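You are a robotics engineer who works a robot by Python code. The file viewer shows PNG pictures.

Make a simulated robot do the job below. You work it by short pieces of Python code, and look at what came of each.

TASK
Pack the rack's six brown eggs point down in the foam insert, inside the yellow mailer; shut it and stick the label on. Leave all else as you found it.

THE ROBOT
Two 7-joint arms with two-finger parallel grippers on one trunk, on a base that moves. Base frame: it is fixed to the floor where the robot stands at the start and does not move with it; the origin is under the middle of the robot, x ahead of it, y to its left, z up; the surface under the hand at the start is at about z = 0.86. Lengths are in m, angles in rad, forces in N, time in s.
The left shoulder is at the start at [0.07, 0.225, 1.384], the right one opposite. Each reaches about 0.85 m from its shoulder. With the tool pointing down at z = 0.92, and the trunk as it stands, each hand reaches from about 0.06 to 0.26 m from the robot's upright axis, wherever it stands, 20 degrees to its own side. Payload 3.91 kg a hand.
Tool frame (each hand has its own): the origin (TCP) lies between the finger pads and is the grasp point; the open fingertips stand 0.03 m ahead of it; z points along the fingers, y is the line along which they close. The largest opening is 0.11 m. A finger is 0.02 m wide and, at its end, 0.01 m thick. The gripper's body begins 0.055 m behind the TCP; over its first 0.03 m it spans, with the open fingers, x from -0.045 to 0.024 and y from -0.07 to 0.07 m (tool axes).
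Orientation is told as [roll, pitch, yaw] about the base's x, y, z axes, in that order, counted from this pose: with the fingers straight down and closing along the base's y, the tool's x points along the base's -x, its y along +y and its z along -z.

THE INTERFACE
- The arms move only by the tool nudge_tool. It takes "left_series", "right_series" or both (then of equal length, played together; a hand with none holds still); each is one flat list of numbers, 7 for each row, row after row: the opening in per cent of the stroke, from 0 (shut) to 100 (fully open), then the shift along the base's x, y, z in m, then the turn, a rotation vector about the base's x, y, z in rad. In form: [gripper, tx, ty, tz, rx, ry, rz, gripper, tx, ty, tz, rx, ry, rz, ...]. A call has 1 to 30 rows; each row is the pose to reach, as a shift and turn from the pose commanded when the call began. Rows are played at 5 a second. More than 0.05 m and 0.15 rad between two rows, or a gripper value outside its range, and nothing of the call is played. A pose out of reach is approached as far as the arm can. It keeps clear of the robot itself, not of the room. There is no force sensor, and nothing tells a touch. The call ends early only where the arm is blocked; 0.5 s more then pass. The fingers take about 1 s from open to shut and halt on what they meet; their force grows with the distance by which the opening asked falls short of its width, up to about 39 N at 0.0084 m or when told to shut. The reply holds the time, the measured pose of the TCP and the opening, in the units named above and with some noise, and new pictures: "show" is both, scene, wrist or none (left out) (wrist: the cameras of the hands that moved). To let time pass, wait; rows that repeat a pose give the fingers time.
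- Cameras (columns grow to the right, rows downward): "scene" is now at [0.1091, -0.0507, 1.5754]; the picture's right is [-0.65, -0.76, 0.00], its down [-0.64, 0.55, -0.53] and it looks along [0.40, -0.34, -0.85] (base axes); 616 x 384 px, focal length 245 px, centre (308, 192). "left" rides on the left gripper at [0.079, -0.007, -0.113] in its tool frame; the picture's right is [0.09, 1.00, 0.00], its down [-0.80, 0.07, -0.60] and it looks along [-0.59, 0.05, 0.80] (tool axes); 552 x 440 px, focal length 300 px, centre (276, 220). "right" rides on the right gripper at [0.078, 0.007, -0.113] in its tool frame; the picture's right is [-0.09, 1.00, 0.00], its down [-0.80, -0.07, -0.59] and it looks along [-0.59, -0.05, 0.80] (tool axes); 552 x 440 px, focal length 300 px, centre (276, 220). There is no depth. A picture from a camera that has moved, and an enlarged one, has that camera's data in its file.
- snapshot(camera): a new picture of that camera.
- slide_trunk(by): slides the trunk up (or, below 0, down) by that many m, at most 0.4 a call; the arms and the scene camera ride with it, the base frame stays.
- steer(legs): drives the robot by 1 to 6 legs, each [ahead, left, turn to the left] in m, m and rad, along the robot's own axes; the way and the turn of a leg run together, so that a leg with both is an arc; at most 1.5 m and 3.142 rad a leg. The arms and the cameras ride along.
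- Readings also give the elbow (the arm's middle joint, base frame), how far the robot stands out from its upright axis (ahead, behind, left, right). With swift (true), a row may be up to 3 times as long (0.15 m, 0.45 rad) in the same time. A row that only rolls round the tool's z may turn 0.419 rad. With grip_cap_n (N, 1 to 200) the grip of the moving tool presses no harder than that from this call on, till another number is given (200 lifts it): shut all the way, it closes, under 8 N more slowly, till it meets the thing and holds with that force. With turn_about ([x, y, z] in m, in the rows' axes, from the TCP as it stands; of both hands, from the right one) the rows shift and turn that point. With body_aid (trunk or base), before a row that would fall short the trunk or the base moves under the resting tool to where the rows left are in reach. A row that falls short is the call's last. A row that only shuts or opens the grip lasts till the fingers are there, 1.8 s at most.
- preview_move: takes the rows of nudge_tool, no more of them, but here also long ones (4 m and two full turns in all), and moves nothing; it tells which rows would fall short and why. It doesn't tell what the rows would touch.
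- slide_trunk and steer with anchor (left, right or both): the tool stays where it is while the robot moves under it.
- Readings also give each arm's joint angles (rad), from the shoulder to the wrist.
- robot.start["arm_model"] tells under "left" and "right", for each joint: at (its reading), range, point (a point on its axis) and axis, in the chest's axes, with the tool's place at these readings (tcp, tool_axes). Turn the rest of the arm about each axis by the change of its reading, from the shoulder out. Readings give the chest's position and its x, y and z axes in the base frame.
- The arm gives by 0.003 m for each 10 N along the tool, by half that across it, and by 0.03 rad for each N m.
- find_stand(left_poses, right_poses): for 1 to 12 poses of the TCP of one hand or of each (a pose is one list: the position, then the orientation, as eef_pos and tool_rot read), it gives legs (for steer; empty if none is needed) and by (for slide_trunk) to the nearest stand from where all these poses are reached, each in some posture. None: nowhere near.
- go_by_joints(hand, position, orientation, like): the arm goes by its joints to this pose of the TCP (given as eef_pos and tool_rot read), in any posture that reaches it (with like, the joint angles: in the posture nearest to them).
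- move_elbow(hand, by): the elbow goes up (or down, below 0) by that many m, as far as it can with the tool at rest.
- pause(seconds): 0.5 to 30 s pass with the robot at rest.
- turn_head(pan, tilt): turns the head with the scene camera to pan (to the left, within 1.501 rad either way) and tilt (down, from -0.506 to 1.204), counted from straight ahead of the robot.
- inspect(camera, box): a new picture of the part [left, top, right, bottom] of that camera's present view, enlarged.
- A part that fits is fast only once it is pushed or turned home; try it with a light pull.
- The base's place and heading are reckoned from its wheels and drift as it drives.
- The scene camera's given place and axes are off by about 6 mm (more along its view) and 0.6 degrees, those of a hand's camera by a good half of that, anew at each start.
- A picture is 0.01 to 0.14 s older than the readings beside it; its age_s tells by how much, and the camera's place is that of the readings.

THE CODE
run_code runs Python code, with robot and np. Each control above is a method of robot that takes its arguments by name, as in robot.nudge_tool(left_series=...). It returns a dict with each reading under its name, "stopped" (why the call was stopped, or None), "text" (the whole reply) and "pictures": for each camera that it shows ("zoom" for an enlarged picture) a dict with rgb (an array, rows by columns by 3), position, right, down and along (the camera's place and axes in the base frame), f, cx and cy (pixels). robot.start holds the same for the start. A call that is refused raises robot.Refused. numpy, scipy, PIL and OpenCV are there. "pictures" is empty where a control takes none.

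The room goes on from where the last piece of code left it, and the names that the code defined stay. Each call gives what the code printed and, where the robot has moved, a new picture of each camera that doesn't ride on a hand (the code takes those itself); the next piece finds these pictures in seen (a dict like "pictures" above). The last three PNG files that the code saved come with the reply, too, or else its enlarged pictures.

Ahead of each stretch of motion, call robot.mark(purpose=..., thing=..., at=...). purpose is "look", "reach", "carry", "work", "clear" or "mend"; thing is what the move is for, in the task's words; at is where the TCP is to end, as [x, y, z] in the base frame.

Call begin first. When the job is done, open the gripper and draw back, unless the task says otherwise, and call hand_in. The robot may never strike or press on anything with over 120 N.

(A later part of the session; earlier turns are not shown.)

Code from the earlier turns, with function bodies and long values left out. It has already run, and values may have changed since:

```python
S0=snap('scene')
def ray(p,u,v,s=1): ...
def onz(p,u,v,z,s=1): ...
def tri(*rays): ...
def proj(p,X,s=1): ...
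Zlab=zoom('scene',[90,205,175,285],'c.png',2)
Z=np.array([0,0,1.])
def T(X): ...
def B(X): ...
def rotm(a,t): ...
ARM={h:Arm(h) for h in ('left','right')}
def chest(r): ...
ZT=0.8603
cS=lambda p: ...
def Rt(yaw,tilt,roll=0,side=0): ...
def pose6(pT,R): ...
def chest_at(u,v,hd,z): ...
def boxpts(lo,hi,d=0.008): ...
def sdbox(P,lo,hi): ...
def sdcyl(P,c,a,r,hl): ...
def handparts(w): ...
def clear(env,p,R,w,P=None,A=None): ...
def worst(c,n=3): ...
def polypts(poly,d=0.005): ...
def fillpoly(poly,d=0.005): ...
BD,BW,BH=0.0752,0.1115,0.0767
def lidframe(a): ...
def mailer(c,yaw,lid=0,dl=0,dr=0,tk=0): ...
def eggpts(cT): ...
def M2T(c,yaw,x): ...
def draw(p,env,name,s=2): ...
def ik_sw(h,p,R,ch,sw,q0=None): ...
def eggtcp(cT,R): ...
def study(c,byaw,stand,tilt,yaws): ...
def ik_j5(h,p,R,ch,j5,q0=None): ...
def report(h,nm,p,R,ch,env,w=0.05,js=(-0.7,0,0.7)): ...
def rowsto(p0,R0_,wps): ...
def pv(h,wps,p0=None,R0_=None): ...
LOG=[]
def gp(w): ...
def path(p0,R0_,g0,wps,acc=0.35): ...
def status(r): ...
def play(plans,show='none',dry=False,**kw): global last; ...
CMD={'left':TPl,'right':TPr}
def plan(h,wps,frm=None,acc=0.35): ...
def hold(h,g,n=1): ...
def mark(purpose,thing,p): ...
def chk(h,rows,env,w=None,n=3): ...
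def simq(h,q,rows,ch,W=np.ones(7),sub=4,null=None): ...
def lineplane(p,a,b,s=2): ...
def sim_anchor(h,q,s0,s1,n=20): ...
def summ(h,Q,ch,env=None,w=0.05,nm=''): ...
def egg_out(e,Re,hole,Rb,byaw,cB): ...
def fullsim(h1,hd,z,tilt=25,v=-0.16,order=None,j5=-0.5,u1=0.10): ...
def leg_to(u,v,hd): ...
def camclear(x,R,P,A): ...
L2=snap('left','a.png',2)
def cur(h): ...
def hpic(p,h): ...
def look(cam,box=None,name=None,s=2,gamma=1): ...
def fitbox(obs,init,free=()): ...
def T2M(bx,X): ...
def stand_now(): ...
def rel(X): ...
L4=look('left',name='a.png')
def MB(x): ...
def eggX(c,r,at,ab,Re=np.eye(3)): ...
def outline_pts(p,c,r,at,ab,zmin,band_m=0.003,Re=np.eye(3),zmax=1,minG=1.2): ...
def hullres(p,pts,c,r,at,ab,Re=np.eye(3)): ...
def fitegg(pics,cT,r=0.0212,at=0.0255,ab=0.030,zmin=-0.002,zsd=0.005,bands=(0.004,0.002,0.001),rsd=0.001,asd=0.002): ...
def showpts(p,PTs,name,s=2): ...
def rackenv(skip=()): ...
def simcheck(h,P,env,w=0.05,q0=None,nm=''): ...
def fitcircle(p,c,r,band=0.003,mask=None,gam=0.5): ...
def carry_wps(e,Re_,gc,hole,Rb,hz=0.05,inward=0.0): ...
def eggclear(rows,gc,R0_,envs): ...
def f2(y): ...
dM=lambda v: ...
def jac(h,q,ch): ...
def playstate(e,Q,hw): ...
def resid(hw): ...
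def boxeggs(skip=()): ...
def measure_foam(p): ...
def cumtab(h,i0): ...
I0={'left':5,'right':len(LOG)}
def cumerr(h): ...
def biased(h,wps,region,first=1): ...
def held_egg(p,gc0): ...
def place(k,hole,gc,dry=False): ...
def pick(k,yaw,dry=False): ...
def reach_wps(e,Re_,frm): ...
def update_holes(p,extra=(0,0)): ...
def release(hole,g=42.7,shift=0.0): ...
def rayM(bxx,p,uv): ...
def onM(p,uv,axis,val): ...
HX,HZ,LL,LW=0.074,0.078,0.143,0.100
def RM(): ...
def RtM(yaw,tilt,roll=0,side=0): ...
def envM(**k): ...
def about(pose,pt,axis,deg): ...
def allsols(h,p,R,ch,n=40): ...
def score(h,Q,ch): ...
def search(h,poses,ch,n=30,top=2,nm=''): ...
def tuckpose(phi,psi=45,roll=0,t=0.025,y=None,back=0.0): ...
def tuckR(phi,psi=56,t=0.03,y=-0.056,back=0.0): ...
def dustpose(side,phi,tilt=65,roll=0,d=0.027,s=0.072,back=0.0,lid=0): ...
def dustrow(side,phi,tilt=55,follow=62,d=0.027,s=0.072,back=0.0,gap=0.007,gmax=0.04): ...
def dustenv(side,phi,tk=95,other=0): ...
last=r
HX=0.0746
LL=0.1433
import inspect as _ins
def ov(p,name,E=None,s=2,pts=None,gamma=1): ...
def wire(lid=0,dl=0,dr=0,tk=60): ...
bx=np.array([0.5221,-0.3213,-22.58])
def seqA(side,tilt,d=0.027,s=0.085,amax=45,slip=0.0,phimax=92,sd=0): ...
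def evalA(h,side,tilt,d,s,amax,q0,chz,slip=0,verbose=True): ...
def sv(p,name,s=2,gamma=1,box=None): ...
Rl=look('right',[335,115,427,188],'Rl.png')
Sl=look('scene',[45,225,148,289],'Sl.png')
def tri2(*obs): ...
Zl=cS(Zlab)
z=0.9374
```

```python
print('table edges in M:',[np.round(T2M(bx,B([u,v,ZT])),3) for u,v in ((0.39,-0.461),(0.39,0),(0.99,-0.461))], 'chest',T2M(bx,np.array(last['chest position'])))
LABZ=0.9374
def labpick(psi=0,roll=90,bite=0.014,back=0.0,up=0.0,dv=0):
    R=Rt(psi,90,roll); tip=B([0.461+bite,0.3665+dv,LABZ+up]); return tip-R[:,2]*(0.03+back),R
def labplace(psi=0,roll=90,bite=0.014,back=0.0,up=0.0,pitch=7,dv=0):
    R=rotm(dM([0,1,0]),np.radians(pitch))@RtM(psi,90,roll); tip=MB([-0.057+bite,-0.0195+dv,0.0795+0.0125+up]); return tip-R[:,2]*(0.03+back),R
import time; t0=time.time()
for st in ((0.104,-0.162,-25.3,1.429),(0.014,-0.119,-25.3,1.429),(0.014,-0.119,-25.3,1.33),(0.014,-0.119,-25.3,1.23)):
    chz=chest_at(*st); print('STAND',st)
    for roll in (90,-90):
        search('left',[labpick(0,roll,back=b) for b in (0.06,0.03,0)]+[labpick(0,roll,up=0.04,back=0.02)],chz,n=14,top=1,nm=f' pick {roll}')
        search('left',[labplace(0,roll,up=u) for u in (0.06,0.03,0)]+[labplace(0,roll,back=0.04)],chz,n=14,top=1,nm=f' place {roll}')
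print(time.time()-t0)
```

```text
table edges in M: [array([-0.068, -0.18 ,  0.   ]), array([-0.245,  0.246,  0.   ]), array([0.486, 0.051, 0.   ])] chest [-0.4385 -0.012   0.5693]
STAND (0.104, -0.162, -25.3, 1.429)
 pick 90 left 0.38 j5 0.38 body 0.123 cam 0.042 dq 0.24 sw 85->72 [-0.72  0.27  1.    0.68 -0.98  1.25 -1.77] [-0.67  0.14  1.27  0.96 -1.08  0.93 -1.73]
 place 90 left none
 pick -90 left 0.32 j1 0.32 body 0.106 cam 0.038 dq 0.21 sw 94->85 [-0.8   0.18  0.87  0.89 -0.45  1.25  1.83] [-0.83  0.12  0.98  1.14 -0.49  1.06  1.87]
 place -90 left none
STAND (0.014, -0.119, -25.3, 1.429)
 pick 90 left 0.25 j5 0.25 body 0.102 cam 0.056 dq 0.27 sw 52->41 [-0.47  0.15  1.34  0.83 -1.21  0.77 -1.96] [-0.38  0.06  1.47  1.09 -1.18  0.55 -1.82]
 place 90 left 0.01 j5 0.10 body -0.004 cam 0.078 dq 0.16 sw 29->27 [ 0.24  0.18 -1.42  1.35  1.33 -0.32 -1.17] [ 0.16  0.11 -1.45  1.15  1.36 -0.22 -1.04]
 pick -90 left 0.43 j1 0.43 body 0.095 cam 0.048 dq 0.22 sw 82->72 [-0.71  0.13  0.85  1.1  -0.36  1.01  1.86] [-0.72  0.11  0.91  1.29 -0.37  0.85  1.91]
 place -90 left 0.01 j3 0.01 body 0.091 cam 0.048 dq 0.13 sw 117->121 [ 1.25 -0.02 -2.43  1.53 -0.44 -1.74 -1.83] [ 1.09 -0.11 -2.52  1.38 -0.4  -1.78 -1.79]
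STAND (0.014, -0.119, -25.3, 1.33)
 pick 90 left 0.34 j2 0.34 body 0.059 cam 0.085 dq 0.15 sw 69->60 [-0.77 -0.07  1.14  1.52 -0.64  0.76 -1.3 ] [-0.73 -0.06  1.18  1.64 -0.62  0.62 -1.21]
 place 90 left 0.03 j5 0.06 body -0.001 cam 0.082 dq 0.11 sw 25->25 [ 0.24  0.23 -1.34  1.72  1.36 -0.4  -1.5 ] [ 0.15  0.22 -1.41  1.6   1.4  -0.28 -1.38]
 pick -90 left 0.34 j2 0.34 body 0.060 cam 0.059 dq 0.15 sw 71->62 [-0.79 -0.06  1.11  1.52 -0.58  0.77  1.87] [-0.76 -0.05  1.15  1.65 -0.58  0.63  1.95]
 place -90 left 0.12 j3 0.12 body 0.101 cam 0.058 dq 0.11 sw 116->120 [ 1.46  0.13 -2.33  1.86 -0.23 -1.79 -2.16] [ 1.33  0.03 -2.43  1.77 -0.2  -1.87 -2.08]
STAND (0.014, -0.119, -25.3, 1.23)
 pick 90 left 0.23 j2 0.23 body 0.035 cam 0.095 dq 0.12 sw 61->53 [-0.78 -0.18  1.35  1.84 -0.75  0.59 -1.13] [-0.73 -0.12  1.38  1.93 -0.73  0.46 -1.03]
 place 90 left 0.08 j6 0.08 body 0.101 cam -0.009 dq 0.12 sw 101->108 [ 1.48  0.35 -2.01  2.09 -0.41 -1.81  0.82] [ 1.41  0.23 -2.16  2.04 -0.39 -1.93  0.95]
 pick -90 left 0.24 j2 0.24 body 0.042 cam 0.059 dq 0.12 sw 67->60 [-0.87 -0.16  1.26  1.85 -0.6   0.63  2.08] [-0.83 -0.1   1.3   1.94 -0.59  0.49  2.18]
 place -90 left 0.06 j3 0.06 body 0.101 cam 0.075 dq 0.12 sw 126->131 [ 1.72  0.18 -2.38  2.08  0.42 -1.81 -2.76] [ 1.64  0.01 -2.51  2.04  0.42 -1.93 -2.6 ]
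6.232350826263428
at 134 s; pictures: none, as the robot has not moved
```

```python
import io,contextlib
def best(h,poses,chz,n=12):
    with contextlib.redirect_stdout(io.StringIO()): res=search(h,poses,chz,n=n,top=1)
    return res[0] if res else (-9,'none',None)
t0=time.time()
for (u,v) in ((0.014,-0.165),(-0.03,-0.165),(-0.08,-0.165)):
  for hd in (-10,-25):
    for zc in (1.33,):
      chz=chest_at(u,v,hd,zc)
      for psi in (0,-20):
        out=f'{u} {v} {hd} {zc} psi {psi}: '
        for roll in (90,-90):
            a=best('left',[labpick(psi,roll,back=b) for b in (0.06,0)],chz,8); b=best('left',[labplace(psi,roll,up=k) for k in (0.05,0)]+[labplace(psi,roll,back=0.04)],chz,8)
            out+=f' roll {roll} pick {a[0]:.2f} place {b[0]:.2f} ({b[1]})'
        print(out)
print(time.time()-t0)
```

```text
0.014 -0.165 -10 1.33 psi 0:  roll 90 pick 0.43 place -9.00 (none) roll -90 pick 0.44 place 0.07 (j3 0.07 body 0.044 cam 0.049 dq 0.15 sw 121->120)
0.014 -0.165 -10 1.33 psi -20:  roll 90 pick 0.47 place 0.24 (j5 0.54 body 0.025 cam 0.070 dq 0.17 sw 62->60) roll -90 pick 0.49 place 0.32 (j5 0.32 body 0.035 cam 0.103 dq 0.17 sw 84->83)
0.014 -0.165 -25 1.33 psi 0:  roll 90 pick 0.35 place -9.00 (none) roll -90 pick 0.14 place 0.00 (j6 0.00 body 0.042 cam 0.029 dq 0.16 sw 100->98)
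0.014 -0.165 -25 1.33 psi -20:  roll 90 pick 0.30 place 0.20 (j5 0.26 body 0.021 cam 0.069 dq 0.17 sw 70->67) roll -90 pick 0.07 place 0.14 (j4 0.52 body 0.013 cam 0.096 dq 0.17 sw 45->41)
-0.03 -0.165 -10 1.33 psi 0:  roll 90 pick 0.43 place 0.17 (j5 0.22 body 0.017 cam 0.068 dq 0.17 sw 47->43) roll -90 pick 0.50 place -9.00 (none)
-0.03 -0.165 -10 1.33 psi -20:  roll 90 pick 0.54 place 0.44 (j4 0.73 body 0.050 cam 0.084 dq 0.15 sw 31->31) roll -90 pick 0.10 place 0.60 (j5 0.65 body 0.070 cam 0.099 dq 0.16 sw 66->66)
-0.03 -0.165 -25 1.33 psi 0:  roll 90 pick 0.45 place 0.05 (j5 0.09 body 0.002 cam 0.076 dq 0.17 sw 41->34) roll -90 pick 0.51 place 0.02 (j3 0.02 body 0.081 cam 0.048 dq 0.15 sw 127->126)
-0.03 -0.165 -25 1.33 psi -20:  roll 90 pick 0.33 place 0.48 (j4 0.58 body 0.055 cam 0.078 dq 0.16 sw 52->51) roll -90 pick 0.11 place 0.29 (j2 0.47 body 0.031 cam 0.095 dq 0.15 sw -5->-5)
-0.08 -0.165 -10 1.33 psi 0:  roll 90 pick 0.50 place 0.37 (j5 0.37 body 0.055 cam 0.065 dq 0.17 sw 51->48) roll -90 pick 0.51 place -9.00 (none)
-0.08 -0.165 -10 1.33 psi -20:  roll 90 pick 0.69 place 0.83 (j2 0.83 body 0.109 cam 0.074 dq 0.16 sw 57->58) roll -90 pick 0.12 place 0.76 (j2 0.76 body 0.096 cam 0.094 dq 0.16 sw 40->42)
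-0.08 -0.165 -25 1.33 psi 0:  roll 90 pick 0.20 place 0.27 (j5 0.27 body 0.042 cam 0.073 dq 0.17 sw 43->39) roll -90 pick 0.58 place 0.09 (j3 0.09 body 0.127 cam 0.007 dq 0.25 sw 119->108)
-0.08 -0.165 -25 1.33 psi -20:  roll 90 pick 0.39 place 0.68 (j4 0.68 body 0.107 cam 0.073 dq 0.16 sw 64->65) roll -90 pick 0.48 place 0.66 (j4 0.66 body 0.100 cam 0.094 dq 0.16 sw 41->42)
10.910020351409912
at 134 s; pictures: none, as the robot has not moved
```

```python
s0=stand_now()
for st in ((0.014,-0.165,-20,1.429),(0.014,-0.165,-28,1.429),(0.014,-0.145,-25,1.429),(0.014,-0.165,-25,1.39),(0.0,-0.15,-25,1.39),(0.025,-0.165,-25,1.429)):
    chz=chest_at(*st); print('STAND',st,np.round(T2M(bx,chz[0]),3))
    for h,side in (('left',1),('right',-1)):
        Qa,_=sim_anchor(h,np.array(last[h+'_joint angles']),s0,st,10)
        for tilt in (40,45):
            Q=evalA(h,side,tilt,0.032,0.06,35,Qa[-1],chz)
            print('  ',h,tilt,'anch j4',np.round(Qa[-1,3],2),'fold',score(h,Q[:14],chz)[1],'| a25',score(h,Q[12:19],chz)[1],'| a30',score(h,Q[12:20],chz)[1][:8],np.round(Q[19],2))
```

```text
STAND (0.014, -0.165, -20, 1.429) [-0.529 -0.051  0.569]
   left 40 anch j4 0.49 fold j5 0.29 body 0.175 cam 0.064 dq 0.29 sw 100->68 | a25 j5 0.59 body 0.137 cam 0.048 dq 0.29 sw 68->94 | a30 j5 0.42  [ 0.77  0.58 -1.95  1.53  1.05 -0.83  1.07]
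   left 45 anch j4 0.49 fold j5 0.36 body 0.170 cam 0.051 dq 0.42 sw 107->64 | a25 j5 0.48 body 0.114 cam 0.044 dq 0.26 sw 64->80 | a30 j5 0.36  [ 0.55  0.55 -1.69  1.46  1.1  -0.61  0.89]
   right 40 anch j4 0.98 fold j5 0.58 body 0.174 cam 0.076 dq 0.17 sw 99->73 | a25 j3 0.18 body 0.154 cam 0.072 dq 0.24 sw 73->120 | a30 j3 0.03  [ 1.26  0.21 -2.54  1.54  0.54 -1.41  2.05]
   right 45 anch j4 0.98 fold j5 0.62 body 0.175 cam 0.060 dq 0.19 sw 99->72 | a25 j3 0.09 body 0.140 cam 0.055 dq 0.25 sw 72->124 | a30 j3 -0.07 [ 1.18  0.13 -2.63  1.41  0.98 -1.44  1.73]
STAND (0.014, -0.165, -28, 1.429) [-0.529 -0.051  0.569]
   left 40 anch j4 0.74 fold j5 0.30 body 0.209 cam 0.071 dq 0.21 sw 93->77 | a25 j5 0.45 body 0.134 cam 0.045 dq 0.34 sw 77->101 | a30 j5 0.28  [ 0.72  0.7  -1.94  1.6   1.19 -0.85  1.03]
   left 45 anch j4 0.74 fold j5 0.32 body 0.206 cam 0.059 dq 0.24 sw 96->76 | a25 j5 0.34 body 0.114 cam 0.043 dq 0.32 sw 76->89 | a30 j5 0.23  [ 0.52  0.67 -1.72  1.52  1.24 -0.67  0.89]
   right 40 anch j4 0.74 fold j5 0.58 body 0.151 cam 0.073 dq 0.22 sw 103->69 | a25 j3 0.26 body 0.138 cam 0.070 dq 0.21 sw 69->113 | a30 j3 0.10  [ 1.21  0.11 -2.47  1.44  0.55 -1.3   1.93]
   right 45 anch j4 0.74 fold j4 0.57 body 0.151 cam 0.058 dq 0.25 sw 103->68 | a25 j3 0.21 body 0.127 cam 0.055 dq 0.21 sw 68->114 | a30 j3 0.06  [ 1.1   0.07 -2.51  1.31  0.95 -1.29  1.61]
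STAND (0.014, -0.145, -25, 1.429) [-0.537 -0.032  0.569]
   left 40 anch j4 0.65 fold j5 0.31 body 0.193 cam 0.068 dq 0.24 sw 94->71 | a25 j5 0.53 body 0.140 cam 0.046 dq 0.30 sw 71->102 | a30 j5 0.33  [ 0.85  0.58 -2.07  1.53  1.13 -0.94  1.13]
   left 45 anch j4 0.65 fold j5 0.33 body 0.190 cam 0.054 dq 0.27 sw 97->69 | a25 j5 0.38 body 0.117 cam 0.043 dq 0.28 sw 69->88 | a30 j5 0.25  [ 0.62  0.57 -1.82  1.45  1.21 -0.73  0.94]
   right 40 anch j4 0.74 fold j5 0.57 body 0.166 cam 0.075 dq 0.21 sw 104->72 | a25 j3 0.24 body 0.150 cam 0.068 dq 0.23 sw 72->116 | a30 j3 0.08  [ 1.21  0.21 -2.49  1.48  0.66 -1.29  1.86]
   right 45 anch j4 0.74 fold j4 0.61 body 0.166 cam 0.061 dq 0.24 sw 104->70 | a25 j3 0.22 body 0.140 cam 0.051 dq 0.23 sw 70->115 | a30 j3 0.08  [ 1.08  0.17 -2.49  1.33  1.07 -1.25  1.5 ]
STAND (0.014, -0.165, -25, 1.39) [-0.529 -0.051  0.53 ]
   left 40 anch j4 0.75 fold j5 0.23 body 0.205 cam 0.078 dq 0.21 sw 91->75 | a25 j3 0.45 body 0.146 cam 0.043 dq 0.37 sw 75->109 | a30 j5 0.26  [ 0.99  0.66 -2.21  1.71  1.2  -1.01  1.1 ]
   left 45 anch j4 0.75 fold j5 0.24 body 0.203 cam 0.064 dq 0.24 sw 93->74 | a25 j5 0.31 body 0.124 cam 0.040 dq 0.36 sw 74->99 | a30 j5 0.16  [ 0.78  0.66 -1.99  1.63  1.3  -0.83  0.91]
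   right 40 anch j4 0.94 fold j5 0.52 body 0.165 cam 0.081 dq 0.18 sw 99->71 | a25 j3 0.26 body 0.152 cam 0.080 dq 0.23 sw 71->116 | a30 j3 0.11  [ 1.38  0.18 -2.46  1.64  0.22 -1.4   2.25]
   right 45 anch j4 0.94 fold j5 0.56 body 0.167 cam 0.068 dq 0.20 sw 99->70 | a25 j3 0.12 body 0.143 cam 0.066 dq 0.25 sw 70->123 | a30 j3 -0.02 [ 1.35  0.09 -2.59  1.57  0.56 -1.46  2.05]
STAND (0.0, -0.15, -25, 1.39) [-0.548 -0.042  0.53 ]
   left 40 anch j4 0.61 fold j5 0.23 body 0.194 cam 0.077 dq 0.25 sw 95->72 | a25 j3 0.49 body 0.161 cam 0.047 dq 0.34 sw 72->107 | a30 j5 0.37  [ 1.02  0.64 -2.18  1.66  1.1  -1.02  1.19]
   left 45 anch j4 0.61 fold j5 0.26 body 0.191 cam 0.063 dq 0.29 sw 98->71 | a25 j5 0.39 body 0.139 cam 0.042 dq 0.33 sw 71->98 | a30 j5 0.24  [ 0.8   0.63 -1.97  1.59  1.23 -0.85  0.97]
   right 40 anch j4 0.78 fold j5 0.52 body 0.166 cam 0.082 dq 0.21 sw 103->72 | a25 j3 0.29 body 0.156 cam 0.078 dq 0.22 sw 72->115 | a30 j3 0.12  [ 1.36  0.21 -2.44  1.6   0.33 -1.34  2.13]
   right 45 anch j4 0.78 fold j5 0.56 body 0.167 cam 0.069 dq 0.23 sw 103->70 | a25 j3 0.17 body 0.148 cam 0.066 dq 0.24 sw 70->121 | a30 j3 0.01  [ 1.32  0.14 -2.56  1.52  0.67 -1.39  1.92]
STAND (0.025, -0.165, -25, 1.429) [-0.519 -0.047  0.569]
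   left 40 anch j4 0.76 fold j5 0.30 body 0.203 cam 0.069 dq 0.21 sw 92->74 | a25 j5 0.44 body 0.126 cam 0.044 dq 0.33 sw 74->101 | a30 j5 0.27  [ 0.78  0.64 -2.03  1.58  1.2  -0.88  1.04]
   left 45 anch j4 0.76 fold j5 0.32 body 0.201 cam 0.056 dq 0.24 sw 94->73 | a25 j5 0.33 body 0.104 cam 0.042 dq 0.31 sw 73->87 | a30 j5 0.22  [ 0.56  0.62 -1.79  1.51  1.25 -0.68  0.89]
   right 40 anch j4 0.91 fold j5 0.57 body 0.163 cam 0.073 dq 0.18 sw 100->71 | a25 j3 0.19 body 0.145 cam 0.071 dq 0.23 sw 71->118 | a30 j3 0.03  [ 1.25  0.14 -2.53  1.52  0.56 -1.37  2.  ]
   right 45 anch j4 0.91 fold j5 0.61 body 0.164 cam 0.058 dq 0.20 sw 100->70 | a25 j3 0.11 body 0.133 cam 0.054 dq 0.23 sw 70->121 | a30 j3 -0.05 [ 1.15  0.08 -2.61  1.38  1.   -1.39  1.67]
at 134 s; pictures: none, as the robot has not moved
```

```python
pics={k:v for k,v in globals().items() if isinstance(v,dict) and 'rgb' in v and 'position' in v}
reg=[B([u,v,z]) for u in (-0.25,-0.18,-0.1) for v in (-0.42,-0.33,-0.2) for z in (0,0.3)]
for k,p in pics.items():
    n=0
    for X in reg:
        if (X-p['position'])@p['along']>0.05:
            uv=proj(p,X,1)
            if 0<=uv[0]<p['rgb'].shape[1] and 0<=uv[1]<p['rgb'].shape[0]: n+=1
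    if n: print(k,n,np.round(T(np.array(p['position'])),2),np.round(p['along'],2),p['f'])
print(len(pics)); print(last['stands out'])
```

```text
S0 9 [ 0.12 -0.01  1.58] [ 0.4  -0.34 -0.85] 244.7
S1 9 [ 0.12 -0.02  1.57] [ 0.4  -0.34 -0.85] 244.7
L2 16 [0.48 0.16 1.02] [-0.13 -0.58 -0.8 ] 299.9
L2c 16 [0.48 0.15 1.02] [-0.13 -0.58 -0.8 ] 299.9
L3 14 [0.41 0.15 1.11] [ 0.02 -0.59 -0.8 ] 299.9
Lb 14 [0.41 0.15 1.11] [ 0.02 -0.59 -0.8 ] 507.6
L4 18 [ 0.54 -0.16  1.11] [-0.34 -0.49 -0.81] 299.9
L5 14 [ 0.55 -0.25  1.02] [-0.34 -0.49 -0.81] 299.9
102
[0.592, 0.265, 0.55, 0.51]
at 134 s; pictures: none, as the robot has not moved
```

```python
import cv2
from PIL import Image
def foot(p,name,gamma=0.6,s=2):
    a=cv2.resize(((p['rgb']/255.)**gamma*255).astype(np.uint8),None,fx=s,fy=s,interpolation=cv2.INTER_CUBIC)
    for (u,v),col in (((0.01,-0.16),(0,255,0)),((0.104,-0.162),(0,0,255))):
        for t in np.linspace(0,2*np.pi,90):
            X=B([u+.265*np.cos(t),v+.265*np.sin(t),0])
            if (X-p['position'])@p['along']>0.05:
                uv=proj(p,X,s); cv2.circle(a,(int(uv[0]),int(uv[1])),2,col,-1)
    Image.fromarray(a).save(name)
foot(S0,'a.png'); foot(L2,'b.png'); foot(L4,'c.png')
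```

```text
at 134 s; pictures: a.png, b.png, c.png
```

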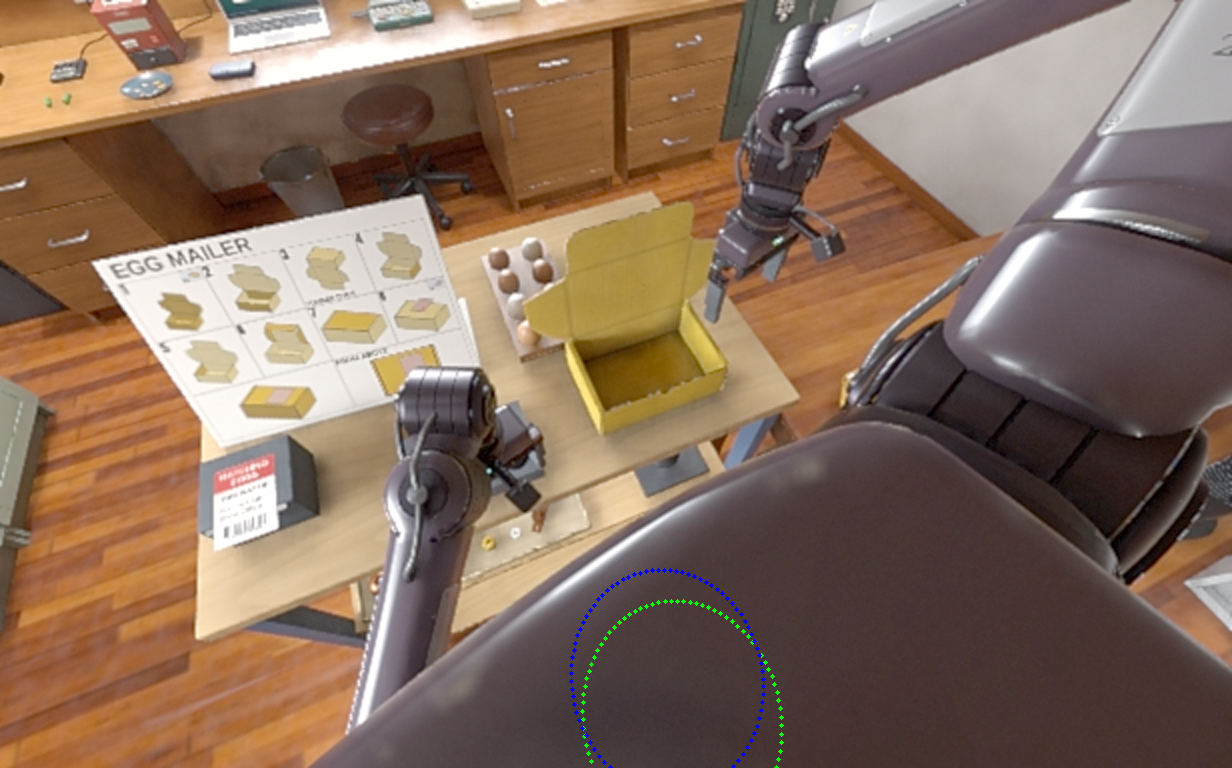

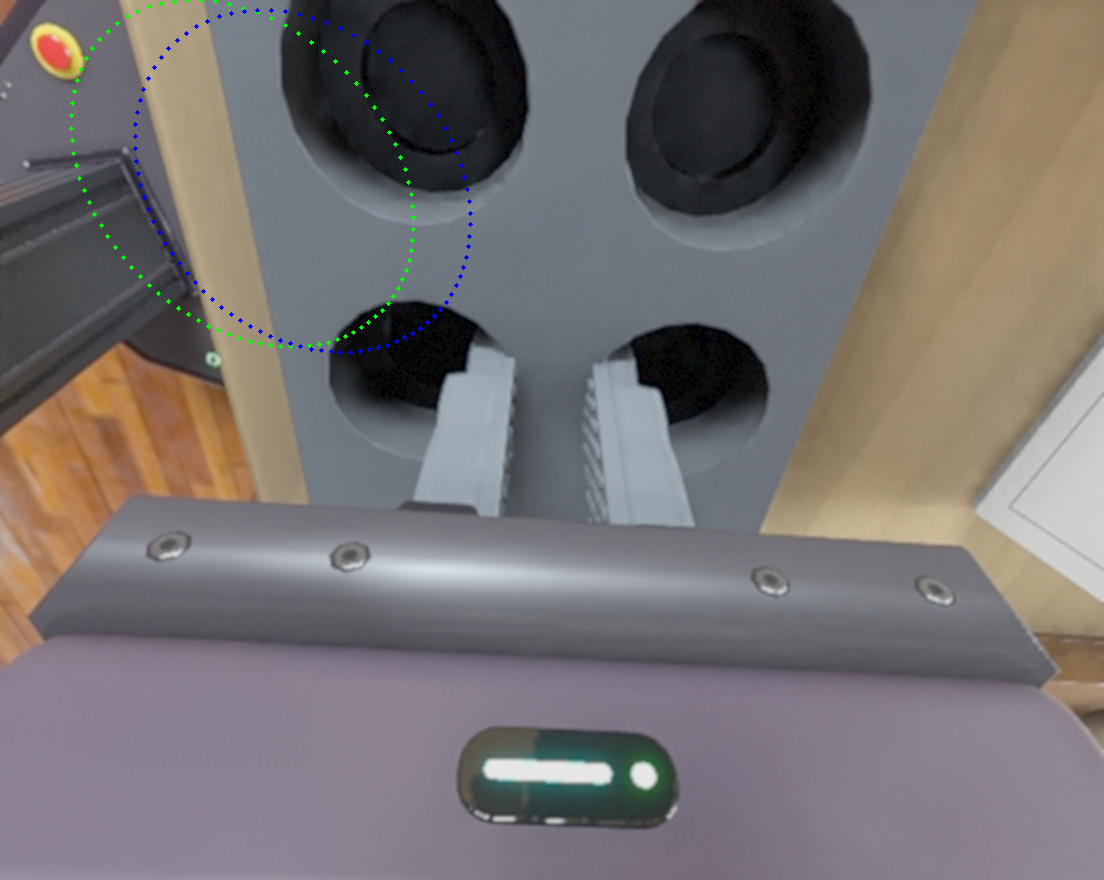

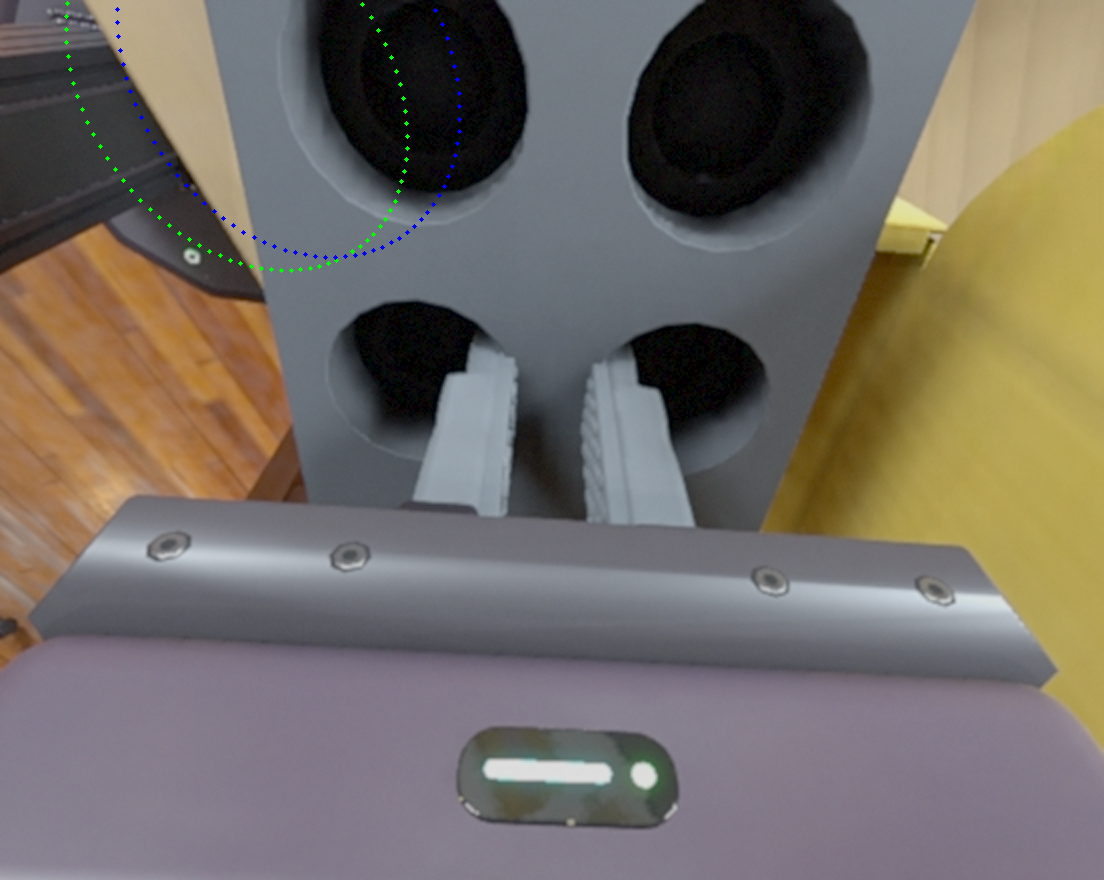

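```python
TH2=0.00115
def vgrip(a,t,l1,l2,ts=30,y0=-0.02,g1=0.0,g2=0.0):
    o,e,n=lidframe(a); C=o+LL*e; tr=np.radians(t); td=e*np.cos(tr)+n*np.sin(tr); tn=e*np.sin(tr)-n*np.cos(tr)
    P1=C-l1*e-n*(TH2+g1); P2=C+l2*td+tn*(TH2+g2); d=P1-P2; w=np.linalg.norm(d); beta=np.arctan2(d[2],d[0])
    R=rotm(dM([0,-1,0]),beta)@RtM(90,ts); m=(P1+P2)/2+[0,y0,0]
    return gp(w),MB(m)-R@np.array([0.009,0,0.03]),R
def vpress(a,l1,w,beta,ts=30,y0=-0.02,g1=0.0):
    o,e,n=lidframe(a); P1=o+(LL-l1)*e-n*(TH2+g1)+[0,y0,0]; R=rotm(dM([0,-1,0]),np.radians(beta))@RtM(90,ts)
    sy=np.sign(R[:,1]@dM([1,0,0])); return gp(w),MB(P1)-R@np.array([0.009,sy*w/2,0.03]),R
def toM(p): return np.round(T2M(bx,p),4)
def poseM(x,yaw,tilt,roll=0,beta=0):
    R=rotm(dM([0,-1,0]),np.radians(beta))@RtM(yaw,tilt,roll); return MB(x)-0.03*R[:,2],R
TI,DD,SS,A1=38,0.038,0.064,26
st=(0.01,-0.16,-26,1.429); chz=chest_at(*st)
QQ={}
for h,side in (('left',1),('right',-1)):
    Qa,_=sim_anchor(h,np.array(last[h+'_joint angles']),s0,st,10)
    Q=evalA(h,side,TI,DD,SS,A1,Qa[-1],chz); QQ[h]=Q
    print(h,score(h,Q,chz)[1],np.round(Q[-1],2))
    for ph,a in ((0,0),(45,0),(70,0),(93,0),(93,A1)):
        p,R=dustpose(side,ph,TI,0,DD,SS,0,a); E=envM(lid=a,dl=ph,dr=ph,tk=60); E.pop('dustL' if side>0 else 'dustR')
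        print('   ',ph,a,worst(clear(E,p,R,0.007),3))
p,R=dustpose(-1,93,TI,0,DD,SS,0,A1); print('tip',toM(p+0.03*R[:,2]))
for k in ((26,60,.018,.05),(43,68,.025,.045),(47,90,.033,.04),(49,112,.04,.038),(70,107,.042,.032)):
    g,p,R=vgrip(*k); print(k,round(g,1),toM(p+0.03*R[:,2]),np.round(rotm(Z,-np.radians(bx[2]))@T(R[:,2]),2))
```

```text
left j5 0.28 body 0.139 cam 0.046 dq 0.25 sw 94->105 [ 0.87  0.72 -2.01  1.69  0.96 -0.97  1.19]
    0 0 [('lid/tip+', 0.0304), ('lid/tip-', 0.0304), ('lid/fin+', 0.0455)]
    45 0 [('lid/tip+', 0.0304), ('lid/tip-', 0.0304), ('tuck/motor', 0.0347)]
    70 0 [('tuck/motor', 0.0161), ('lid/tip+', 0.0304), ('lid/tip-', 0.0304)]
    93 0 [('tuck/motor', 0.006), ('tuck/rail', 0.0269), ('lid/tip-', 0.0294)]
    93 26 [('tuck/motor', 0.006), ('tuck/rail', 0.0269), ('lid/tip-', 0.0294)]
right j3 0.24 body 0.144 cam 0.076 dq 0.21 sw 103->116 [ 1.24  0.25 -2.33  1.56  0.31 -1.26  2.02]
    0 0 [('lid/tip+', 0.0304), ('lid/tip-', 0.0304), ('lid/fin+', 0.0455)]
    45 0 [('lid/tip+', 0.0304), ('lid/tip-', 0.0304), ('tuck/motor', 0.0347)]
    70 0 [('tuck/motor', 0.0161), ('lid/tip-', 0.0304), ('lid/tip+', 0.0304)]
    93 0 [('tuck/motor', 0.006), ('tuck/rail', 0.0269), ('lid/tip+', 0.0295)]
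    93 26 [('tuck/motor', 0.006), ('tuck/rail', 0.0269), ('lid/tip+', 0.0295)]
tip [ 0.0124 -0.098   0.1189]
(26, 60, 0.018, 0.05) 56.5 [-0.0072 -0.0122  0.2055] [-0.28  0.5  -0.82]
(43, 68, 0.025, 0.045) 54.9 [-0.0352 -0.0122  0.171 ] [-0.04  0.5  -0.87]
(47, 90, 0.033, 0.04) 48.6 [-0.0324 -0.0122  0.1551] [ 0.11  0.5  -0.86]
(49, 112, 0.04, 0.038) 41.4 [-0.0258 -0.0122  0.1459] [ 0.19  0.5  -0.84]
(70, 107, 0.042, 0.032) 42.3 [-0.0433 -0.0122  0.1085] [ 0.35  0.5  -0.79]
at 134 s; pictures: none, as the robot has not moved
```

```python
TI=40
def simpath(h,q0,chz,wps,g0,env=None,nm=''):
    x,R,_,_=ARM[h].fk(q0,chz); rows=path(x,R,g0,wps); Q=simq(h,q0,[(0,x,R)]+rows,chz)
    print(nm,h,len(rows),'rows',score(h,Q,chz)[1],np.round(Q[-1],2))
    if env is not None: chk(h,rows,env)
    return Q
for h,side in (('left',1),('right',-1)):
    Qa,_=sim_anchor(h,np.array(last[h+'_joint angles']),s0,st,10); QQ[h]=evalA(h,side,TI,DD,SS,A1,Qa[-1],chz); print(h,score(h,QQ[h],chz)[1])
def handoff(ts=30):
    return [(16,*poseM([-0.035,-0.102,0.122],10,54),0.08),(20,*poseM([-0.04,-0.14,0.135],30,45),0.15),(40,*poseM([-0.035,-0.14,0.215],60,35,0,-5),0.2),
     (62,*poseM([-0.008,-0.06,0.24],88,ts,0,-14),0.15),(*vgrip(26,60,.018,.05,ts,g1=0.001,g2=0.002),0.06)]
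E=envM(lid=A1,dl=93,dr=88,tk=60)
for ts in (20,30,40):
    Q1=simpath('right',QQ['right'][-1],chz,handoff(ts),16,E,f'handoff {ts}')
    Q2=simpath('right',Q1[-1],chz,[(*vgrip(*k,ts),0.06) for k in ((43,68,.025,.045),(47,90,.033,.04),(49,112,.04,.038),(70,107,.042,.032))]+[(*vpress(80,0.036,0.058,14,ts),0.05),(*vpress(90,0.03,0.06,6,ts),0.03)],56,None,'close')
for roll in (90,-90):
  for psi in (-15,-25):
    w=[(16,*poseM([-0.035,0.102,0.122],-8,56),0.08),(20,*poseM([-0.06,0.16,0.13],-5,58,roll*0.15),0.15),(25,B([0.36,0.12,0.99]),Rt(psi,72,roll*0.65),0.25),(25,*labpick(psi,roll,back=0.07),0.2),(25,*labpick(psi,roll),0.05)]
    Q3=simpath('left',QQ['left'][-1],chz,w,16,None,f'tolabel {roll} {psi}')
    w=[(0,*labpick(psi,roll,up=0.04,back=0.02),0.05),(0,*labplace(psi,roll,up=0.06),0.2),(0,*labplace(psi,roll),0.05),(10,*labplace(psi,roll,back=0.03),0.05)]
    Q4=simpath('left',Q3[-1],chz,w,0,None,f'   carry {roll} {psi}')
```

```text
left j5 0.29 body 0.131 cam 0.045 dq 0.25 sw 95->101
right j3 0.19 body 0.141 cam 0.072 dq 0.22 sw 103->118
handoff 20 right 27 rows j3 0.13 body 0.105 cam 0.067 dq 0.17 sw 117->140 [ 1.71 -0.12 -2.43  0.92 -0.52  1.04  1.47]
[('lid/tip-', 0.0024, 26), ('tuck/tip+', 0.0029, 26), ('dustR/tip-', 0.0035, 0)]
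close right 32 rows j3 0.08 body 0.109 cam 0.070 dq 0.09 sw 138->135 [ 1.62  0.02 -2.45  1.45 -0.33  0.09  1.44]
handoff 30 right 26 rows j3 0.18 body 0.129 cam 0.070 dq 0.17 sw 117->133 [ 1.67  0.04 -2.34  1.02 -0.41  0.97  1.49]
[('lid/tip-', 0.0024, 25), ('tuck/tip+', 0.0027, 25), ('dustR/tip-', 0.0036, 0)]
close right 32 rows j3 0.10 body 0.129 cam 0.072 dq 0.08 sw 132->131 [ 1.55  0.16 -2.43  1.47 -0.17  0.1   1.3 ]
handoff 40 right 26 rows j3 0.18 body 0.142 cam 0.072 dq 0.17 sw 117->127 [ 1.61  0.17 -2.27  1.09 -0.29  0.92  1.5 ]
[('lid/tip-', 0.0023, 25), ('tuck/tip+', 0.0026, 25), ('dustR/tip-', 0.0035, 0)]
close right 32 rows j3 0.13 body 0.145 cam 0.074 dq 0.07 sw 127->128 [ 1.46  0.28 -2.4   1.45 -0.02  0.18  1.18]
tolabel 90 -15 left 30 rows j5 -0.59 body 0.131 cam 0.015 dq 0.92 sw 102->-84 [-0.11  0.77 -3.01  0.15  0.71 -1.69  1.64]
   carry 90 -15 left 33 rows j3 -1.33 body 0.056 cam -0.035 dq 0.32 sw -84->19 [ 0.27 -0.04 -3.88 -0.51  2.57 -2.61 -0.98]
tolabel 90 -25 left 30 rows j7 -28.20 body 0.131 cam 0.046 dq 27.58 sw 102->100 [ 21.43   8.74   9.8    0.49  25.1  -11.08  30.56]
   carry 90 -25 left 31 rows j7 -27.59 body 0.036 cam 0.079 dq 0.20 sw 101->-0 [ 21.57   9.26   9.07   1.58  25.14 -12.24  29.9 ]
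tolabel -90 -15 left 30 rows j1 -178.68 body -0.059 cam -0.015 dq 72.28 sw 102->-87 [-179.29  121.92 -134.82  -25.05   82.39 -117.83   -9.66]
   carry -90 -15 left 33 rows j1 -178.37 body 0.001 cam -0.013 dq 0.35 sw -87->-18 [-178.96  122.7  -135.32  -24.48   84.91 -116.89   -7.91]
tolabel -90 -25 left 31 rows j7 -126.68 body -0.066 cam -0.010 dq 76.40 sw 102->116 [ -41.62   34.13   34.9    25.99   25.33    1.46 -129.47]
   carry -90 -25 left 43 rows j7 -127.21 body 0.040 cam 0.004 dq 0.20 sw 115->8 [ -41.21   34.29   34.07   26.71   25.31    0.31 -130.2 ]
at 134 s; pictures: none, as the robot has not moved
```

```python
def labseq(psi,roll,pitch=7):
    a=labpick(psi,roll,back=0.06); w=[(0,*labpick(psi,roll),0.2),(0,*labpick(psi,roll,up=0.05,back=0.01),0.2),(0,*labplace(psi,roll,up=0.06,pitch=pitch),0.3),(0,*labplace(psi,roll,pitch=pitch),0.2),(10,*labplace(psi,roll,back=0.03,pitch=pitch),0.2)]
    return [a]+[r[1:] for r in path(*a,0,w,acc=2)]
t0=time.time()
for stt in ((0.01,-0.16,-26,1.33),(0.01,-0.16,-26,1.26),(0.01,-0.16,-10,1.33)):
    chl=chest_at(*stt)
    for psi in (-15,-25):
        for roll in (90,-90):
            b=best('left',labseq(psi,roll),chl,10); print(stt,psi,roll,f'{b[0]:.2f}',b[1],np.round(b[2][0],2) if b[2] is not None else '',np.round(b[2][-1],2) if b[2] is not None else '')
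print(time.time()-t0)
```

```text
(0.01, -0.16, -26, 1.33) -15 90 -0.29 j1 -0.29 body 0.005 cam 0.094 dq 0.23 sw 120->1 [-1.01  0.52  0.44  1.03  0.78  1.14 -0.16] [-0.4   0.32 -0.67  1.92  0.53  0.03 -1.48]
(0.01, -0.16, -26, 1.33) -15 -90 -0.07 j1 -0.07 body -0.013 cam 0.019 dq 0.22 sw 101->-24 [-1.01  0.4   0.75  1.14  0.02  1.19  2.4 ] [-0.59  0.   -0.36  1.94  0.12  0.09  1.43]
(0.01, -0.16, -26, 1.33) -25 90 -0.56 j2 -0.28 body -0.075 cam 0.047 dq 0.30 sw 97->-61 [-0.86  0.71  0.74  0.65 -0.91  1.49 -1.51] [-0.53 -0.63  0.34  1.89 -0.89 -0.13 -2.05]
(0.01, -0.16, -26, 1.33) -25 -90 -0.30 j1 -0.30 body 0.053 cam 0.008 dq 0.26 sw 111->21 [-0.89  0.59  0.52  0.81  0.56  1.43  2.89] [-0.38  0.48 -0.62  1.94  0.35  0.04  1.82]
(0.01, -0.16, -26, 1.26) -15 90 -0.57 j2 -0.57 body -0.075 cam 0.079 dq 0.22 sw 73->-87 [-0.93  0.27  1.24  1.29 -0.89  0.98 -1.27] [-0.78 -0.92  0.12  2.12 -0.77 -0.2  -2.24]
(0.01, -0.16, -26, 1.26) -15 -90 -0.56 j2 -0.19 body -0.075 cam 0.036 dq 0.21 sw 82->-62 [-1.02  0.28  1.12  1.35 -0.59  1.05  2.08] [-0.78 -0.54 -0.11  2.14 -0.41 -0.11  1.08]
(0.01, -0.16, -26, 1.26) -25 90 -0.56 j2 -0.13 body -0.075 cam 0.067 dq 0.25 sw 87->-49 [-1.04  0.53  1.06  1.05 -0.86  1.27 -1.3 ] [-0.65 -0.49  0.09  2.14 -0.68 -0.21 -1.88]
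(0.01, -0.16, -26, 1.26) -25 -90 -0.60 j2 -0.60 body -0.075 cam 0.058 dq 0.29 sw 81->-81 [-0.95  0.6   1.12  0.88 -1.27  1.23  1.49] [-0.5  -0.93  0.47  2.1  -1.1  -0.37  1.07]
(0.01, -0.16, -10, 1.33) -15 90 0.06 j1 0.07 body 0.003 cam 0.090 dq 0.23 sw 145->10 [-0.72  0.99 -0.33  0.99  1.28  0.72  0.15] [-0.12  0.31 -0.96  1.77  0.49 -0.05 -1.42]
(0.01, -0.16, -10, 1.33) -15 -90 -0.56 j2 -0.12 body -0.075 cam 0.059 dq 0.22 sw 68->-59 [-0.64  0.51  0.85  1.14 -0.87  0.92  1.73] [-0.59 -0.47 -0.15  1.78 -0.48 -0.05  1.01]
(0.01, -0.16, -10, 1.33) -25 90 0.13 j1 0.13 body 0.020 cam 0.091 dq 0.22 sw 99->3 [-0.77  0.79  0.43  1.04 -0.06  1.25 -0.78] [-0.26  0.24 -0.62  1.8  -0.01  0.   -1.48]
(0.01, -0.16, -10, 1.33) -25 -90 0.14 j1 0.14 body 0.019 cam 0.017 dq 0.22 sw 99->3 [-0.77  0.79  0.43  1.04 -0.08  1.24  2.35] [-0.27  0.23 -0.61  1.8  -0.02  0.    1.65]
6.51182222366333
at 134 s; pictures: none, as the robot has not moved
```

```python
p,R=dustpose(1,0,TI,0,DD,SS); mark('reach','side flaps of the yellow mailer',p)
leg=leg_to(0.01,-0.158,-26); print(leg)
r=robot.steer(legs=[leg],anchor='both'); last=r; print(r['text'][:400]); status(r)
for h in ('left','right'): CMD[h]=cur(h); I0[h]=len(LOG)
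print(stand_now())
Lz=look('left',[215,150,325,250],'Lz.png')
Rz2=look('right',[225,150,335,250],'Rz2.png',gamma=0.7)
L=look('left'); Rr=look('right')
S=look('scene'); c=proj(S,MB([0.02,0,0.13]),1); Sz=look('scene',[int(c[0]-70),int(c[1]-44),int(c[0]+70),int(c[1]+44)]); ov(Sz,'Sz.png',wire())
```

```text
[-0.08653258278516862, -0.03759494911723005, -0.012454212373516294]
t: 136.6
left_eef_pos: [0.5969, -0.3412, 1.0728]
left_tool_rot: [-0.013, -0.953, -2.25]
left_gripper_width: 0.0213
left_joint angles: [1.283, 0.703, -1.686, 0.618, -1.175, 1.066, 0.052]
left_elbow: [0.4637, -0.0715, 1.3579]
right_eef_pos: [0.317, -0.679, 1.074]
right_tool_rot: [-0.001, -0.956, 0.895]
right_gripper_width: 0.0228
right_joint angles: [1.333, 0.459, -1.796, 0.719, -0.845, 1.018, 0.421
left T [ 0.6726 -0.1424  1.0728] w 0.0213 q [1.283, 0.703, -1.686, 0.618, -1.175, 1.066, 0.052]
right T [ 0.5094 -0.5496  1.074 ] w 0.0228 q [1.333, 0.459, -1.796, 0.719, -0.845, 1.018, 0.421]
t 136.6 stopped None chest [-0.03, -0.1579, 1.4293] [-0.0394, -0.1583, -0.768]
(np.float64(0.01087766870161936), np.float64(-0.1627664778866269), np.float64(-26.203158666047226), 1.4293)
at 137 s; pictures: scene, Lz.png, Rz2.png, Sz.png
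```

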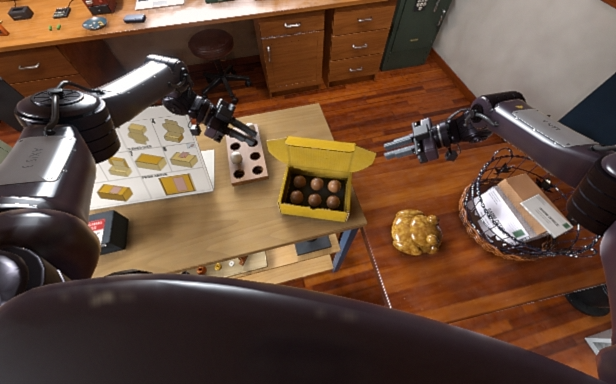

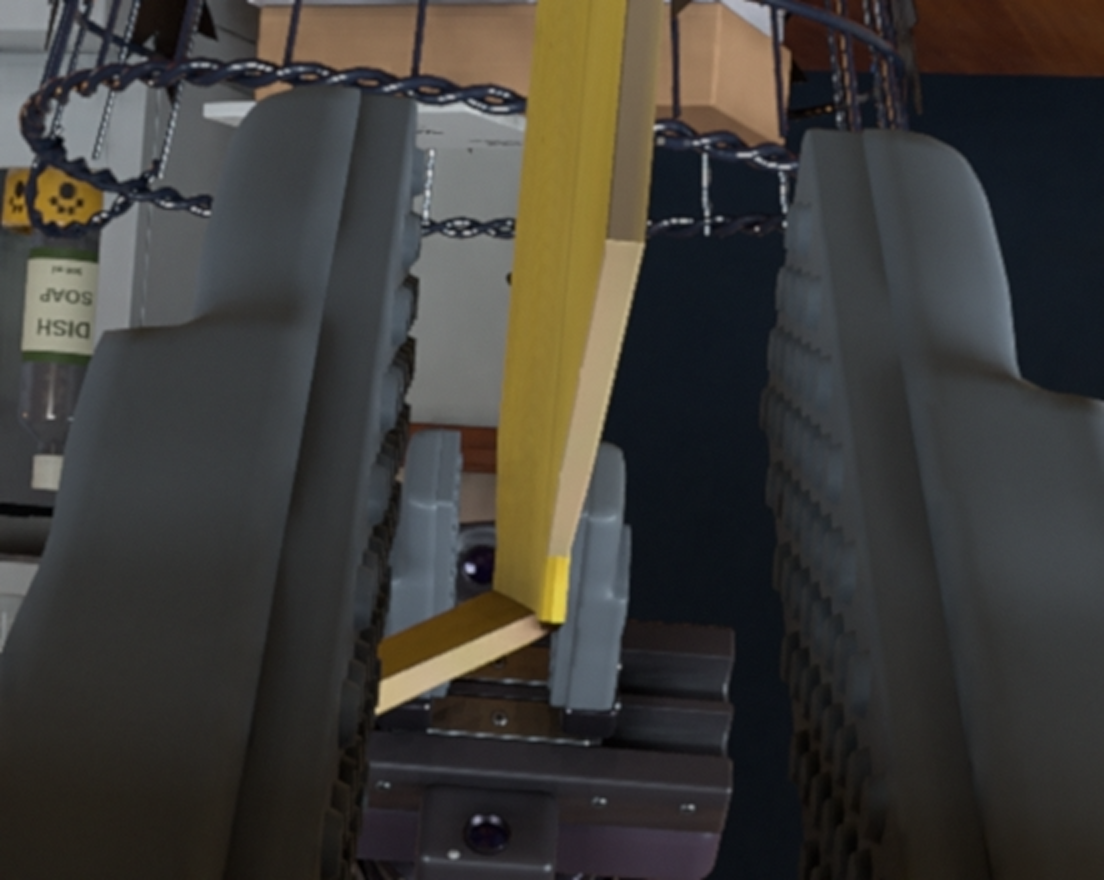

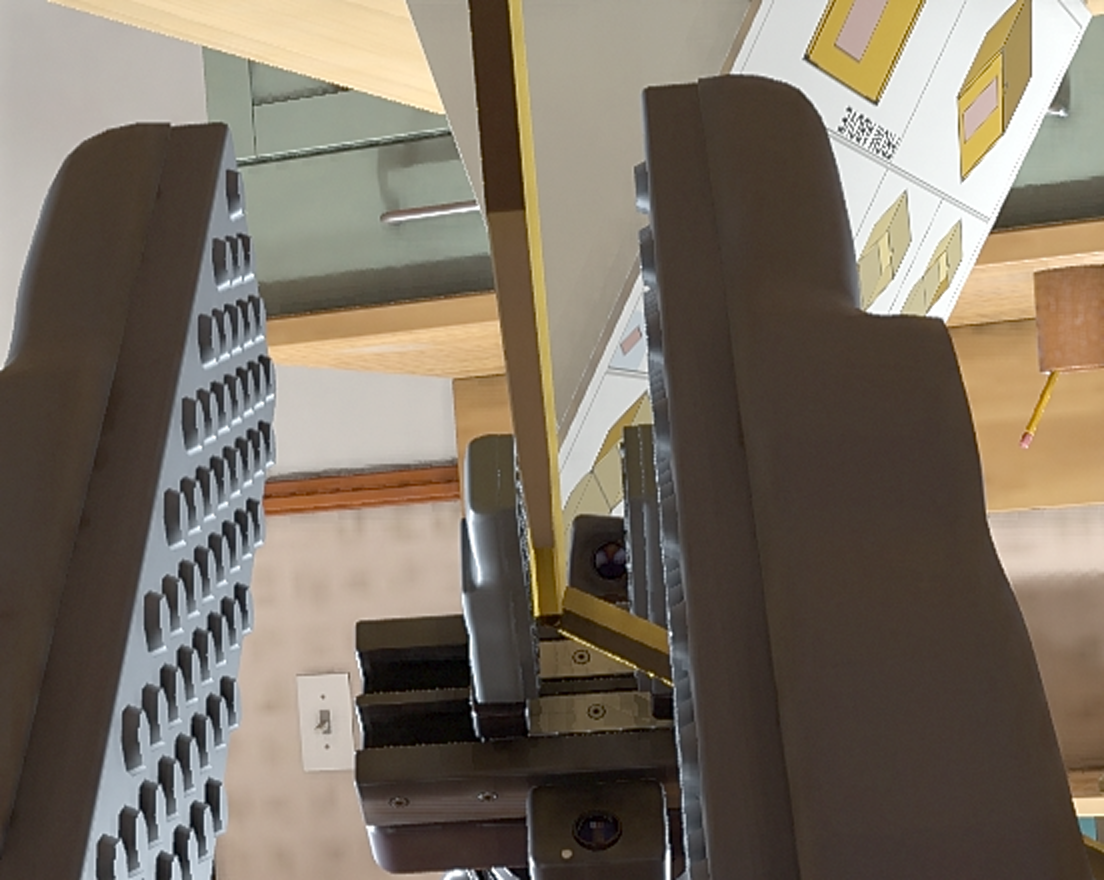

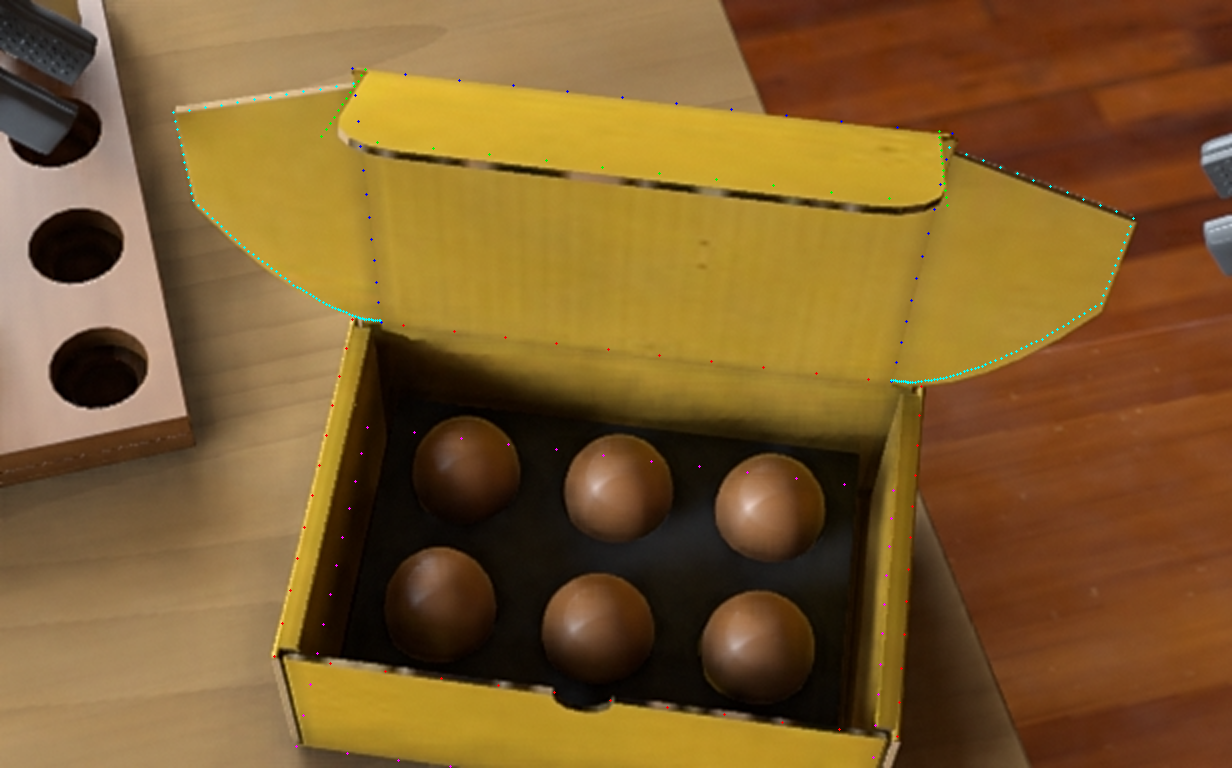

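```python
obs=[(Lz,(626,241),(HX,0.166,HZ+0.111)),(Lz,(561,556),(HX,0.1,HZ+0.136)),(Lz,(553,622),(HX,0.1,HZ+LL)),
     (Rz2,(505,211),(HX,-0.166,HZ+0.111)),(Rz2,(542,549),(HX,-0.1,HZ+0.136)),(Rz2,(549,615),(HX,-0.1,HZ+LL)),
     (Sz,(175,109),(HX,0.166,HZ+0.111)),(Sz,(1135,219),(HX,-0.166,HZ+0.111)),(Sz,(272,655),(-BD,BW,BH)),(Sz,(900,740),(-BD,-BW,BH))]
bx=fitbox([(p,np.array(u,float),np.array(X)) for p,u,X in obs],bx)
ch=chest(last)
def foldwps(side,PH=93):
    w=[(16,*dustpose(side,0,TI+4,0,DD,SS,0.055),0.10),(gp(0.008),*dustpose(side,0,TI,0,DD,SS,0),0.07)]
    return w
def foldwps2(side,PH=93):
    return [(gp(0.007),*dustpose(side,ph,TI,0,DD,SS),0.13) for ph in np.linspace(0,PH,9)[1:]]
PA={h:plan(h,foldwps(sd)) for h,sd in (('left',1),('right',-1))}
for h,sd in (('left',1),('right',-1)):
    Q=simcheck(h,PA[h],envM(tk=62),w=0.016,nm=h)
    P2=(*PA[h][2][-1][1:],path(*PA[h][2][-1][1:],gp(0.008),foldwps2(sd)))
    Q=simcheck(h,P2,None,q0=Q[-1],nm=' fold')
    print(np.round([toM(p+0.03*R[:,2]) for g,p,R in PA[h][2]],3).tolist(),[round(r[0]) for r in PA[h][2]])
play(PA,dry=True)
```

```text
box [  0.521   -0.3212 -22.9264] res mm [ 0.6 -0.8  0.   0.9  0.3  1.7 -0.5 -2.2 -0.7 -0.7 -0.9  0.3  0.2  1.3 -0.   1.3  0.7  0.8 -1.4  0.3]
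left     j5 0.27 j2min 0.67 body 0.197 dq 0.12 sw 93 q [ 1.2   0.67 -1.51  0.84 -1.09  0.59  0.24][('dustL/fin+', 0.0049), ('dustL/tip+', 0.005)]
   cam self 0.109 rows 8
 fold    j5 0.40 j2min 0.71 body 0.201 dq 0.12 sw 71 q [ 0.61  0.82 -1.1   1.83 -0.48 -1.06  1.74]
   cam self 0.07 rows 21
[[0.071, 0.196, 0.194], [0.073, 0.191, 0.19], [0.074, 0.182, 0.185], [0.075, 0.17, 0.177], [0.075, 0.161, 0.168], [0.075, 0.152, 0.158], [0.075, 0.144, 0.149], [0.075, 0.138, 0.142]] [20, 19, 17, 15, 13, 11, 9, 7]
right    j5 0.58 j2min 0.37 body 0.160 dq 0.10 sw 100 q [ 1.31  0.37 -1.77  0.82 -0.85  0.63  0.54][('dustR/tip-', 0.0048), ('dustR/fin-', 0.005)]
   cam self 0.107 rows 8
 fold    j5 0.63 j2min 0.41 body 0.149 dq 0.11 sw 65 q [ 0.82  0.43 -1.32  1.6  -0.57 -1.15  1.86]
   cam self 0.073 rows 21
[[0.077, -0.19, 0.195], [0.076, -0.187, 0.192], [0.075, -0.181, 0.186], [0.074, -0.171, 0.177], [0.074, -0.162, 0.168], [0.074, -0.153, 0.158], [0.074, -0.144, 0.148], [0.075, -0.138, 0.142]] [20, 19, 17, 15, 13, 11, 9, 7]
8 rows: every row is in reach
at 137 s; pictures: scene
```

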